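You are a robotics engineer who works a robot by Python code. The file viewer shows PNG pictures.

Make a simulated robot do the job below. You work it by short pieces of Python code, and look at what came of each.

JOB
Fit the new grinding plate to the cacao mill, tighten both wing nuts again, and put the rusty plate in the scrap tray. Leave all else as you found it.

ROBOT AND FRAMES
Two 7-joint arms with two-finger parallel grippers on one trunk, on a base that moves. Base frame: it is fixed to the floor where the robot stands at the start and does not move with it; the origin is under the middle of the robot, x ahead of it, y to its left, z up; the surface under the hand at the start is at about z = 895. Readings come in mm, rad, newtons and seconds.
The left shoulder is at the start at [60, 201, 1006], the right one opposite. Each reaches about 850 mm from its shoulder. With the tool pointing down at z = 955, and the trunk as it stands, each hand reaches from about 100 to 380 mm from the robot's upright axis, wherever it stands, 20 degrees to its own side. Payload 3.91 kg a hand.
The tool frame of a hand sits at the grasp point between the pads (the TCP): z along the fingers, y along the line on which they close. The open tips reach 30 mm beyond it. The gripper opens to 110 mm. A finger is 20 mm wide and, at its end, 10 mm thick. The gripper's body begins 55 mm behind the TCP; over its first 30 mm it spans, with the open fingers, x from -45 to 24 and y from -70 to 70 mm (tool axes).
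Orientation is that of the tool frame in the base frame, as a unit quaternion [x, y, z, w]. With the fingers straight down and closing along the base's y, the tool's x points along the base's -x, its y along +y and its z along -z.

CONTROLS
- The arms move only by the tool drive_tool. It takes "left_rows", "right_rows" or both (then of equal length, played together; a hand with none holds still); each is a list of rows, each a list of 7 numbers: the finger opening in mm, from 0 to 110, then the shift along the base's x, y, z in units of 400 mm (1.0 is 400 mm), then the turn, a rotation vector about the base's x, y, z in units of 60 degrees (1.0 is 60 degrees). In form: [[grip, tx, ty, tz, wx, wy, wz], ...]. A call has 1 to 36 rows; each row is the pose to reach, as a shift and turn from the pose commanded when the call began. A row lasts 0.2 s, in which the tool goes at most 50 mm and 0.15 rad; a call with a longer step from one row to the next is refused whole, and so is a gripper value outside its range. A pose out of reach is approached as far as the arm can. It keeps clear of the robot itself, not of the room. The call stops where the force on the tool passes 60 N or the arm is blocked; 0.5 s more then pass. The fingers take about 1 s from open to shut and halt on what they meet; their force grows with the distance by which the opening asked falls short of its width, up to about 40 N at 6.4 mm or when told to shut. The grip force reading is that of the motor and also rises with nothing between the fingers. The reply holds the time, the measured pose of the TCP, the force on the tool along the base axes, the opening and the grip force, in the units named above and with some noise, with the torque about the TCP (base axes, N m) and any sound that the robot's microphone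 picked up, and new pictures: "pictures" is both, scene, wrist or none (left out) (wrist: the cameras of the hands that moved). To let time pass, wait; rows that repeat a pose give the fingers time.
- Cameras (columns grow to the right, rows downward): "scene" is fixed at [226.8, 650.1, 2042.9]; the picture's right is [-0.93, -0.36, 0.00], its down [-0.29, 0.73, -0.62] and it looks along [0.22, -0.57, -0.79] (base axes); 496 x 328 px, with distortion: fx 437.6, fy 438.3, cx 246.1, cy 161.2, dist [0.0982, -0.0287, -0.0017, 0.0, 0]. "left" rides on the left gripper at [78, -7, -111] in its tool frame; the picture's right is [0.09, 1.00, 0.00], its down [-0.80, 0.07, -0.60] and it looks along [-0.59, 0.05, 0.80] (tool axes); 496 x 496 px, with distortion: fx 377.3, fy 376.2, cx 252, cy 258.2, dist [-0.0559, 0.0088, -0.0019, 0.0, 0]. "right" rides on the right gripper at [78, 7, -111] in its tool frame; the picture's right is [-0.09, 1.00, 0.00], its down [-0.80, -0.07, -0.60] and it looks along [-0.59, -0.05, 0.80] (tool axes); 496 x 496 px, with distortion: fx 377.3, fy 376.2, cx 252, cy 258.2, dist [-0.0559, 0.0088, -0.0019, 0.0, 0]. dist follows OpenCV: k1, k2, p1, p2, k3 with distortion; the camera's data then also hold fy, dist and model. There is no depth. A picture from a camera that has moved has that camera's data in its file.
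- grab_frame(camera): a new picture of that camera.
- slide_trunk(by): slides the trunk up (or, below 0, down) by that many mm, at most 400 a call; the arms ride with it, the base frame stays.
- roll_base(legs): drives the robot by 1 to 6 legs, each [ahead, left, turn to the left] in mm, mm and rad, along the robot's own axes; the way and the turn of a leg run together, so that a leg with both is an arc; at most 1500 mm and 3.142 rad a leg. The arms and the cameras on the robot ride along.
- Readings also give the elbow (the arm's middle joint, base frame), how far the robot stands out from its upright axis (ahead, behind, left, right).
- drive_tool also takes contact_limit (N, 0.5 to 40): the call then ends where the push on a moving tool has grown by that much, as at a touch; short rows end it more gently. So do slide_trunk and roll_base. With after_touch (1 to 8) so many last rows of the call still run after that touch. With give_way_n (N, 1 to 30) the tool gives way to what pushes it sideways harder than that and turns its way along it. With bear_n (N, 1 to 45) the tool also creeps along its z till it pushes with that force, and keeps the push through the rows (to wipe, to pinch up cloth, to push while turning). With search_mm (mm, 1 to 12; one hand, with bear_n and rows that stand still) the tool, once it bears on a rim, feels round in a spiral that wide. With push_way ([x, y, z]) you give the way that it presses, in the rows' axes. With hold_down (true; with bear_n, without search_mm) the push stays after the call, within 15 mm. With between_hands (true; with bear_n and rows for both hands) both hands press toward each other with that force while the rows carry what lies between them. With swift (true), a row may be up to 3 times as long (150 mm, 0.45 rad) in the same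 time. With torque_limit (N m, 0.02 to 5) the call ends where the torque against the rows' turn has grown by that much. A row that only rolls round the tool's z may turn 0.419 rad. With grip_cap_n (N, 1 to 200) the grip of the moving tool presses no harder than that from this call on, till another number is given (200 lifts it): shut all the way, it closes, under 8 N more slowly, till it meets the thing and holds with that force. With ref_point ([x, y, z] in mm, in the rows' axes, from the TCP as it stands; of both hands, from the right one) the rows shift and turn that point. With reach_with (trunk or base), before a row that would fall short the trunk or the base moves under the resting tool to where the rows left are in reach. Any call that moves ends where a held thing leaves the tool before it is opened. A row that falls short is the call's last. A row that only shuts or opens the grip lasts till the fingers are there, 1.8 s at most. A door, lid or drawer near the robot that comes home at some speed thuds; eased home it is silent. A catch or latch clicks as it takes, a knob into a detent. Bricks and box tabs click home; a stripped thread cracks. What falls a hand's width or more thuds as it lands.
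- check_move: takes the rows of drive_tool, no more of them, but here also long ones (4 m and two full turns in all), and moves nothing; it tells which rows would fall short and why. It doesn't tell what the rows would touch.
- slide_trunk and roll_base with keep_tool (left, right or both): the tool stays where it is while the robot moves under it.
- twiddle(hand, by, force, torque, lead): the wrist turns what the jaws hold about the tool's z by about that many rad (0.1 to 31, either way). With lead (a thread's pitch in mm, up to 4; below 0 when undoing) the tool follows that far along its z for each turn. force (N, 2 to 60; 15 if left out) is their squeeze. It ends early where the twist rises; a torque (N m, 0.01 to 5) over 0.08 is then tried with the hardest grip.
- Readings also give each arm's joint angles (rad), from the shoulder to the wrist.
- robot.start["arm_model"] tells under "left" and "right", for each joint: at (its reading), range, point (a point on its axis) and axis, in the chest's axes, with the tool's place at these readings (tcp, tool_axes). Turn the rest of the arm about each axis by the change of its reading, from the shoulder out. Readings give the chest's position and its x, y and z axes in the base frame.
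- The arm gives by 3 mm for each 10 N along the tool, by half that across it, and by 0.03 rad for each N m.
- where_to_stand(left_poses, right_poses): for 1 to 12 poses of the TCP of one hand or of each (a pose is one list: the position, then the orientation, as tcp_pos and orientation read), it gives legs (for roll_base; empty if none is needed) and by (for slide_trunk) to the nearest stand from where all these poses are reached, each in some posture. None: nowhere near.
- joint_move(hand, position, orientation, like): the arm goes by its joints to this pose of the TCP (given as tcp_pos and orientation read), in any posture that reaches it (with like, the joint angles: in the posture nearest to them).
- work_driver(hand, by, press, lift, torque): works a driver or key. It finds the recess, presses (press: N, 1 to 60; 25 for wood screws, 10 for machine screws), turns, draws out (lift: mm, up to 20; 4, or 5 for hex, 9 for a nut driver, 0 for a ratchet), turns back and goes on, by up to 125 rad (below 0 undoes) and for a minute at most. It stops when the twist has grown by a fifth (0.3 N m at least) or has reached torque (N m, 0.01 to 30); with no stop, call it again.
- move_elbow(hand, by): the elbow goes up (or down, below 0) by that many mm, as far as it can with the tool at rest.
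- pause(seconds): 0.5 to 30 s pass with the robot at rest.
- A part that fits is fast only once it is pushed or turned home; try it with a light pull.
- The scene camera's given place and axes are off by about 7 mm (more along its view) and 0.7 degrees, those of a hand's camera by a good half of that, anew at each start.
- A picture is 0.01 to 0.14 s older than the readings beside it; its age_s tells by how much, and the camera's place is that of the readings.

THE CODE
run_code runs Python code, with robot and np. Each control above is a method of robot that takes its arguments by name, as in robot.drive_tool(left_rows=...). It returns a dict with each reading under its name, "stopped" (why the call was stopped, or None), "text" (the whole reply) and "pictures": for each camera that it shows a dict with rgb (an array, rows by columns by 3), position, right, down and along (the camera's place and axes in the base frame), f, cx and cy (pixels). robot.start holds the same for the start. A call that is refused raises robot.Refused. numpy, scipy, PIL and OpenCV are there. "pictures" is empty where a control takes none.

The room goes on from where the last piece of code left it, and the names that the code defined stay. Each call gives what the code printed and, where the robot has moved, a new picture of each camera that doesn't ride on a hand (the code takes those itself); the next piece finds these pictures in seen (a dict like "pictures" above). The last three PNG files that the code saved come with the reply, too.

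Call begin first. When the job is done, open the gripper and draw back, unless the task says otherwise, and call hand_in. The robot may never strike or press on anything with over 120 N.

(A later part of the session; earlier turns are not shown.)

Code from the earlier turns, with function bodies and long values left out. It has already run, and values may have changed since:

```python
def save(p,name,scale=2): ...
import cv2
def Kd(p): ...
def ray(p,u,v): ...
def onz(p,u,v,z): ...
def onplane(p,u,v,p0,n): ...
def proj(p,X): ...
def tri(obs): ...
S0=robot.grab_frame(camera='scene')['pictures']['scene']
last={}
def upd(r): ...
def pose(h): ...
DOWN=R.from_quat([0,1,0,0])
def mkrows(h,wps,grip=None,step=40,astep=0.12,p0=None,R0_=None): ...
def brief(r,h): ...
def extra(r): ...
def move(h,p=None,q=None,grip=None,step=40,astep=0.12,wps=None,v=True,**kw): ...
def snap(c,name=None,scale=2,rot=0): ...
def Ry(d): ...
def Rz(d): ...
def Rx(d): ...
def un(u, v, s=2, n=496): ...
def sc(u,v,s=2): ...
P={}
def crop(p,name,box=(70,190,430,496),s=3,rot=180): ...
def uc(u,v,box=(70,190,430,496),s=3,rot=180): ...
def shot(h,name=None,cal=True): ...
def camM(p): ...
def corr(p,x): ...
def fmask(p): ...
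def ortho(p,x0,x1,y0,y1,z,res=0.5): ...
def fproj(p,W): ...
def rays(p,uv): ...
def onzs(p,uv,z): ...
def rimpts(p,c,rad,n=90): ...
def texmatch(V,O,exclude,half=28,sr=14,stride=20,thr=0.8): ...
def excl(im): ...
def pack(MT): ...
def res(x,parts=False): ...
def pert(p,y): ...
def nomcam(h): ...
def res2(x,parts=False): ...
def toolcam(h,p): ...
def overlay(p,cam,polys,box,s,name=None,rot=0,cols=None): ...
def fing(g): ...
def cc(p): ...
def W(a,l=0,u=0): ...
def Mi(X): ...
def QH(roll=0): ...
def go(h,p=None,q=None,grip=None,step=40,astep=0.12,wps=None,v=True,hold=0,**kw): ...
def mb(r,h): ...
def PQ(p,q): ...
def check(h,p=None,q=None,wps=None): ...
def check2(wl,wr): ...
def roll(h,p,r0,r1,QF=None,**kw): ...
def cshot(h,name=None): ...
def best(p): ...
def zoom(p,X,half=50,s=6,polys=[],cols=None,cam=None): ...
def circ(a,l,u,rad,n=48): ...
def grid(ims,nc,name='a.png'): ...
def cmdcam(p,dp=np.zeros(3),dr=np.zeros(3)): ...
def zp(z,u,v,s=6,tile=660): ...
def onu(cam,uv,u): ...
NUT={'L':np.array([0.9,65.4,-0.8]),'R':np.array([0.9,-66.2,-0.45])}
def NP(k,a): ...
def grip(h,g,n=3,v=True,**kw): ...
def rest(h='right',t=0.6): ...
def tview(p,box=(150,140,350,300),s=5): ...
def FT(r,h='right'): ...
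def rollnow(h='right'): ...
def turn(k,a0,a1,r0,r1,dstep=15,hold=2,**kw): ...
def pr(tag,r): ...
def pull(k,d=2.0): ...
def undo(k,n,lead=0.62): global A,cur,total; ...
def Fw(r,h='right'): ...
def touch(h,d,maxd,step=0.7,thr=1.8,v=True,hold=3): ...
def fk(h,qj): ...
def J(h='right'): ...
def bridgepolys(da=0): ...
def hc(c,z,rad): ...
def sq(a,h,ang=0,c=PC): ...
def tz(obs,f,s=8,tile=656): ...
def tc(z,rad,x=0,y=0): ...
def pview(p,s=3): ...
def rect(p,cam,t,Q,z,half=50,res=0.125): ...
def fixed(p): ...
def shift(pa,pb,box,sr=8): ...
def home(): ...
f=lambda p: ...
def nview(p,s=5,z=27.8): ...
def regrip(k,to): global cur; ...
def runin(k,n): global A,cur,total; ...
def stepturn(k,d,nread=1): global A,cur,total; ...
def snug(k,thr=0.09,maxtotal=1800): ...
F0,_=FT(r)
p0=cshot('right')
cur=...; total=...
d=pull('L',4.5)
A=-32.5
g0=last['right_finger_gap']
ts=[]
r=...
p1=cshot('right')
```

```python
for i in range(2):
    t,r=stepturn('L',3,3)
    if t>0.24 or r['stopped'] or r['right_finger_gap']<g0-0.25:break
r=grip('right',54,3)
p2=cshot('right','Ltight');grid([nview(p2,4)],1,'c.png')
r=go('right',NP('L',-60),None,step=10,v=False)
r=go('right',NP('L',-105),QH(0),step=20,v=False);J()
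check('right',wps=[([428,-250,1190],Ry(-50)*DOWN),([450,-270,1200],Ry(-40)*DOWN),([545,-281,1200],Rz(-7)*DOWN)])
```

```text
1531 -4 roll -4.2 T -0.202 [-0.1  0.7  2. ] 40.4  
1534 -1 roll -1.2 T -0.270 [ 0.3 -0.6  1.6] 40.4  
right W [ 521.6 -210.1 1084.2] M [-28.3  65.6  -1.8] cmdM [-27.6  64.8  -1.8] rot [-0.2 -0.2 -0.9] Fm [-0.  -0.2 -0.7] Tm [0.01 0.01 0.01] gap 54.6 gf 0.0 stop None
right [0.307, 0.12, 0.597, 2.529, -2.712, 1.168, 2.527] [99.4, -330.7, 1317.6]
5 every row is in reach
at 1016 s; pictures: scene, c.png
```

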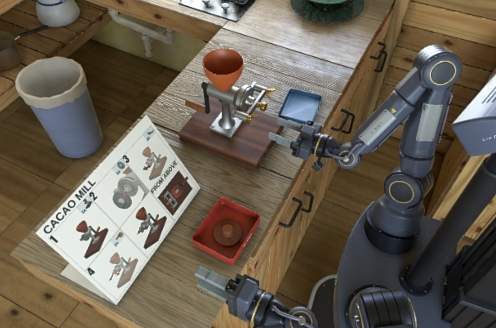

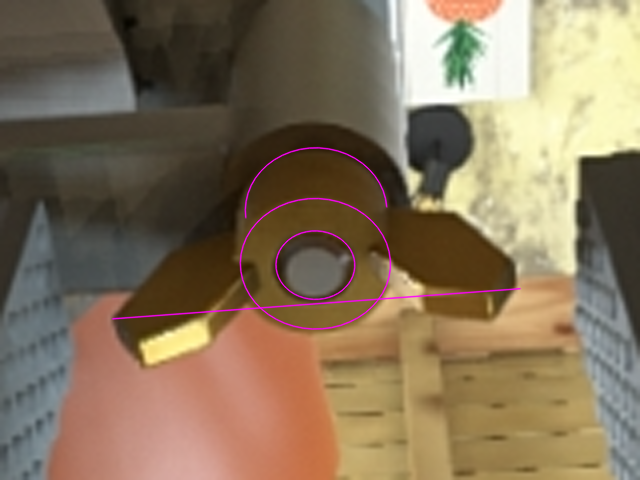

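```python
r=go('right',[428,-250,1190],Ry(-50)*DOWN,step=25,astep=0.08,v=False);J()
r=go('right',[428,-285,1191],Ry(-50)*DOWN,grip=110,hold=2);J()
pf=cshot('right')
check('right',wps=[([450,-270,1200],Ry(-40)*DOWN),([545,-279,1201],Rz(-7)*DOWN)])
r=go('right',wps=[([450,-270,1205],Ry(-40)*DOWN),([545,-279,1201],Rz(-7)*DOWN)],step=25,hold=2);J()
pt=cshot('right')
f=lambda p,b,s:overlay(p,cc(p),[],b,s,rot=180)
grid([f(P['top1'],(90,70,410,260),4),f(pt,(90,70,410,260),4)],1,'a.png')
grid([f(P['m1'],(100,60,400,230),4),f(pf,(100,60,400,230),4)],1,'b.png')
```

```text
right [-0.255, -0.279, 0.023, 1.883, -0.613, 0.801, 0.382] [-27.4, -333.8, 1301.8]
right W [ 427.5 -285.2 1191.3] M [-112.7  -20.2  105.3] cmdM [-112.3  -20.   105. ] rot [-6.8 40.2 -2.1] Fm [-0.1 -0.2 -0.4] Tm [-0.01 -0.   -0.03] gap 109.8 gf 0.0 stop None
right [-0.26, -0.302, -0.089, 1.862, -0.538, 0.784, 0.227] [-34.9, -336.0, 1299.9]
3 every row is in reach
right W [ 544.2 -278.9 1201.5] M [  2.4   0.  115.5] cmdM [  3.2   0.  115. ] rot [ 0.2 90.   0.5] Fm [ 0.6 -0.   0.2] Tm [-0.01  0.01  0.01] gap 109.8 gf 0.2 stop None
right [-0.246, 0.665, -0.401, 0.48, -0.113, 2.007, 0.005] [260.9, -245.3, 1273.8]
at 1024 s; pictures: scene, a.png, b.png
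```

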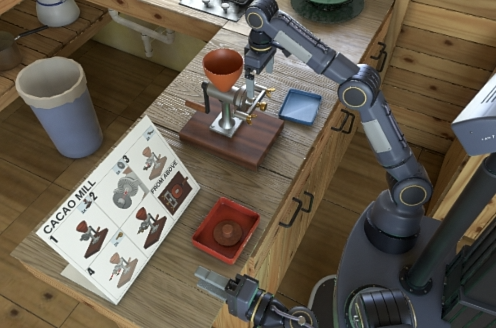

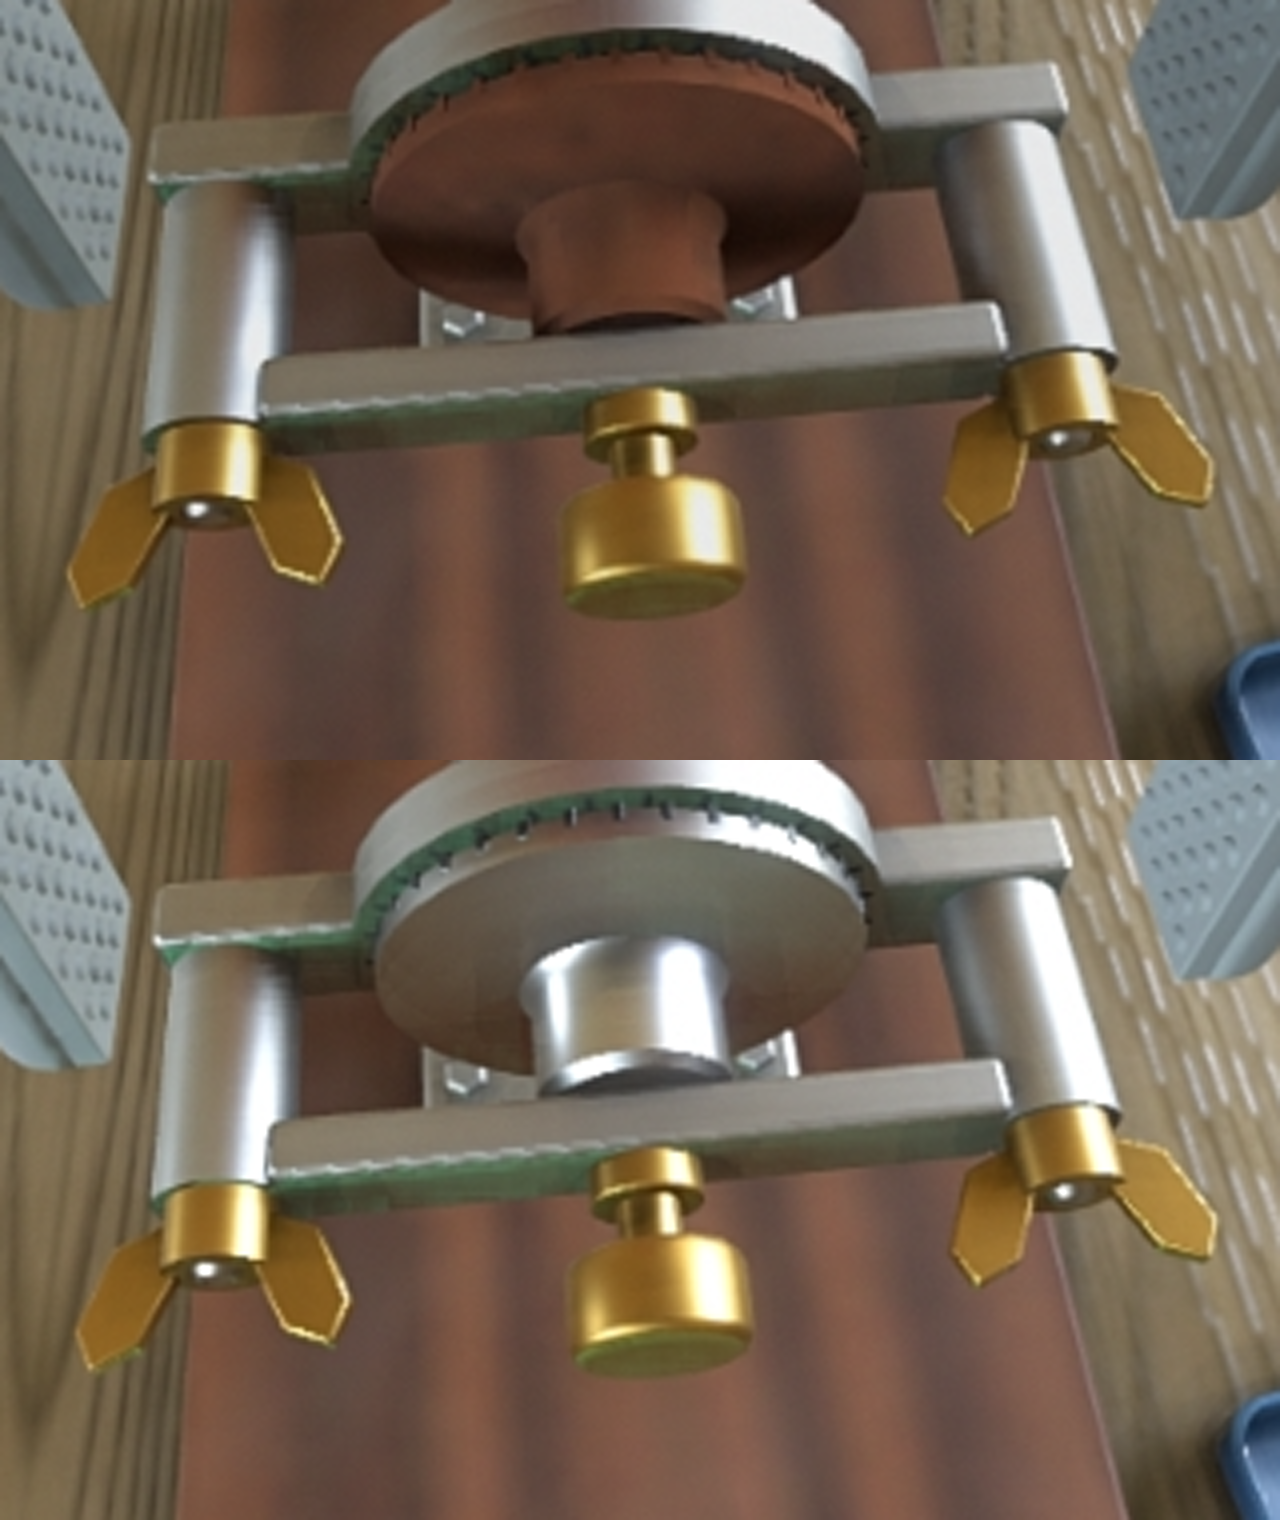

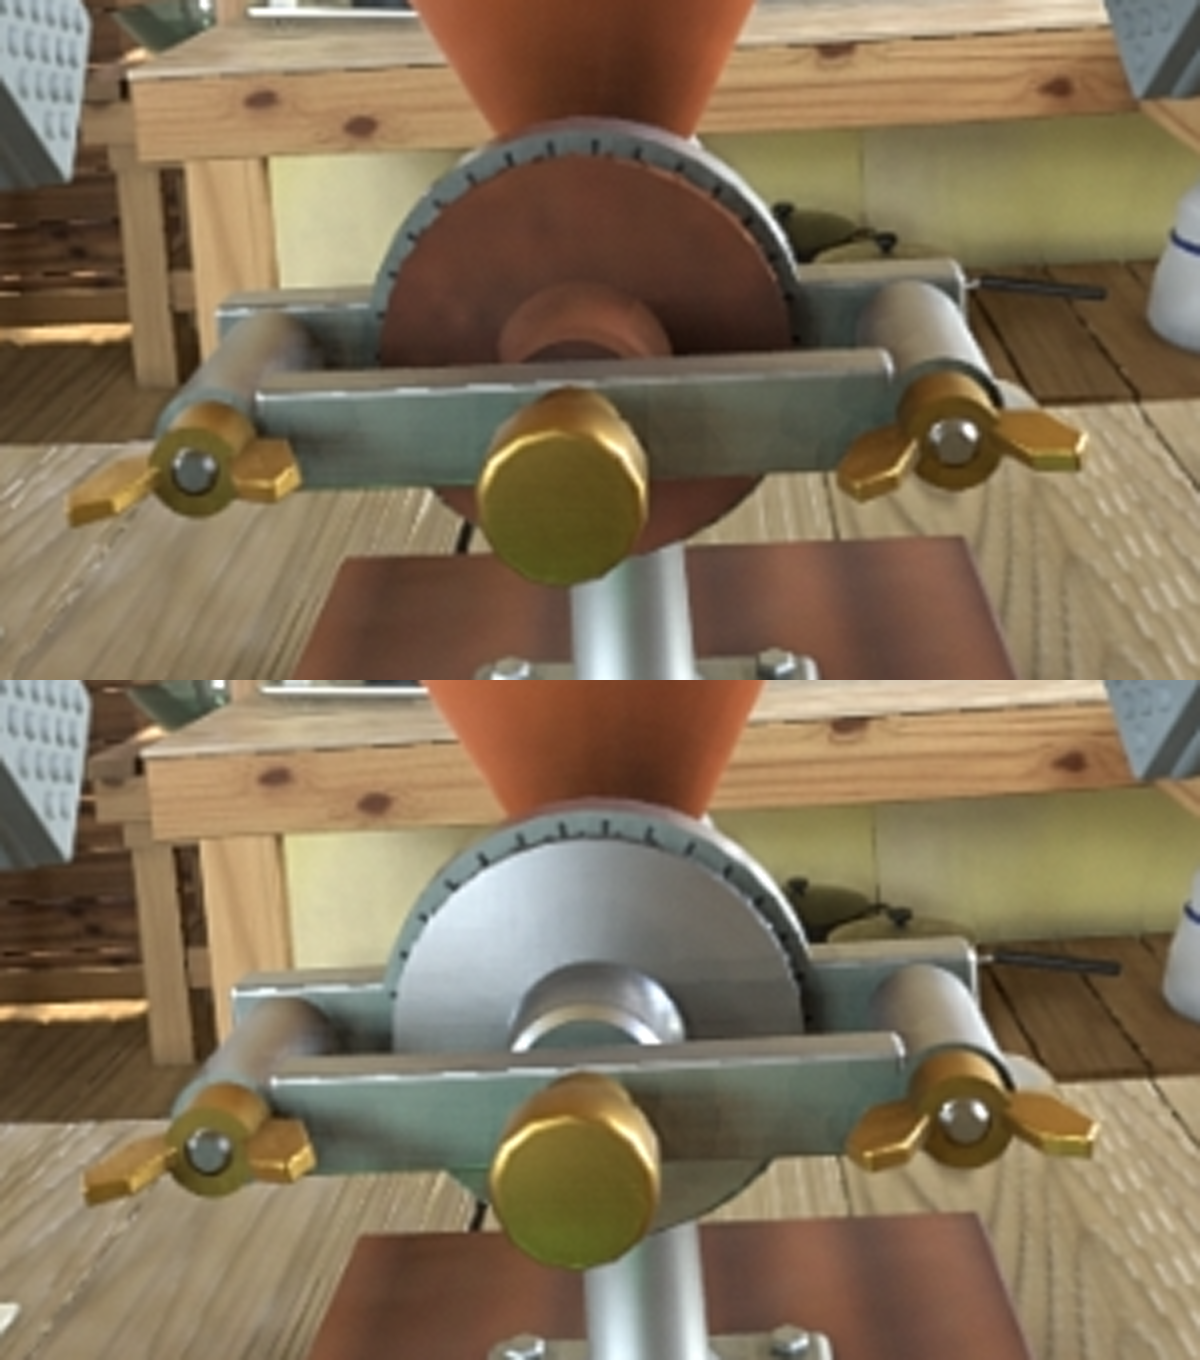

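```python
check('right',wps=[([450,-300,1210],Ry(-20)*DOWN),([350,-380,1180],DOWN)])
r=go('right',wps=[([450,-300,1210],Ry(-20)*DOWN),([350,-380,1180],DOWN)],step=30,hold=1)
check('left',[380,330,1180],Ry(20)*QH(90))
r=go('left',[400,350,1180],None,grip=110,hold=4)
r=upd(robot.pause(seconds=2))
S1=snap('scene')
a=cv2.resize(S0['rgb'][0:328,0:380],None,fx=2.5,fy=2.5,interpolation=cv2.INTER_CUBIC);b=cv2.resize(S1['rgb'][0:328,0:380],None,fx=2.5,fy=2.5,interpolation=cv2.INTER_CUBIC)
grid([a,b],2)
for k,bx_ in {'red tray':(192,225,215,255),'card':(60,150,170,270),'mill':(180,48,240,150),'blue tray':(296,88,318,98)}.items(): print(k,shift(S0,S1,bx_,4))
print(r['left_finger_gap'],r['right_finger_gap'],r['robot x, y, heading'])
```

```text
3 every row is in reach
right W [ 349.4 -381.6 1180.7] M [-178.7 -125.3   94.7] cmdM [-178.3 -123.7   94. ] rot [-5.2 90.  -5.2] Fm [ 0.4 -0.8  0. ] Tm [0.02 0.01 0.02] gap 109.8 gf 0.1 stop None
1 every row is in reach
left W [ 398.7  351.1 1180. ] M [-217.7  608.    94. ] cmdM [-216.3  607.1   94. ] rot [-0.1  0.4 90. ] Fm [-0.2  0.  -0.2] Tm [ 0.01  0.   -0.02] gap 109.9 gf 0.0 stop None
red tray (array([0., 0.]), 0.96)
card (array([0., 0.]), 1.0)
mill (array([0., 0.]), 1.0)
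blue tray (array([0., 0.]), 0.98)
109.9 109.8 [0.7, -1.4, 0.004]
at 1029 s; pictures: scene, a.png
```

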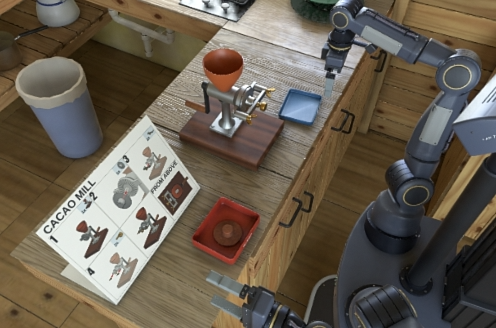

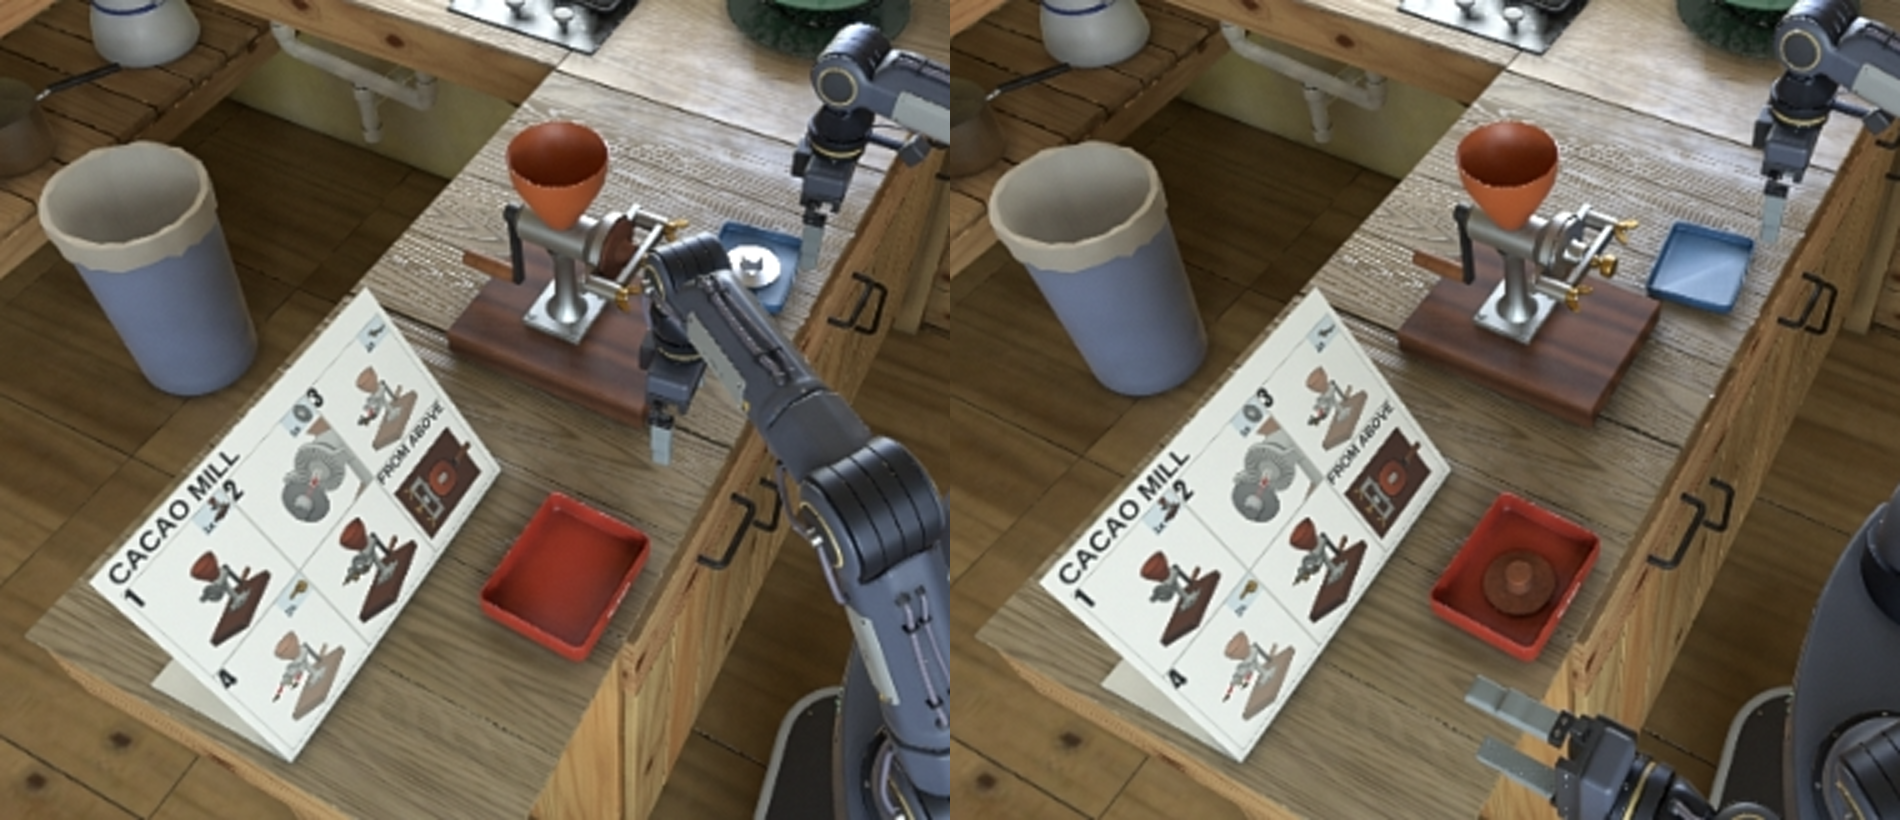

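Request:
hand_in()

```text
Handed in.
```

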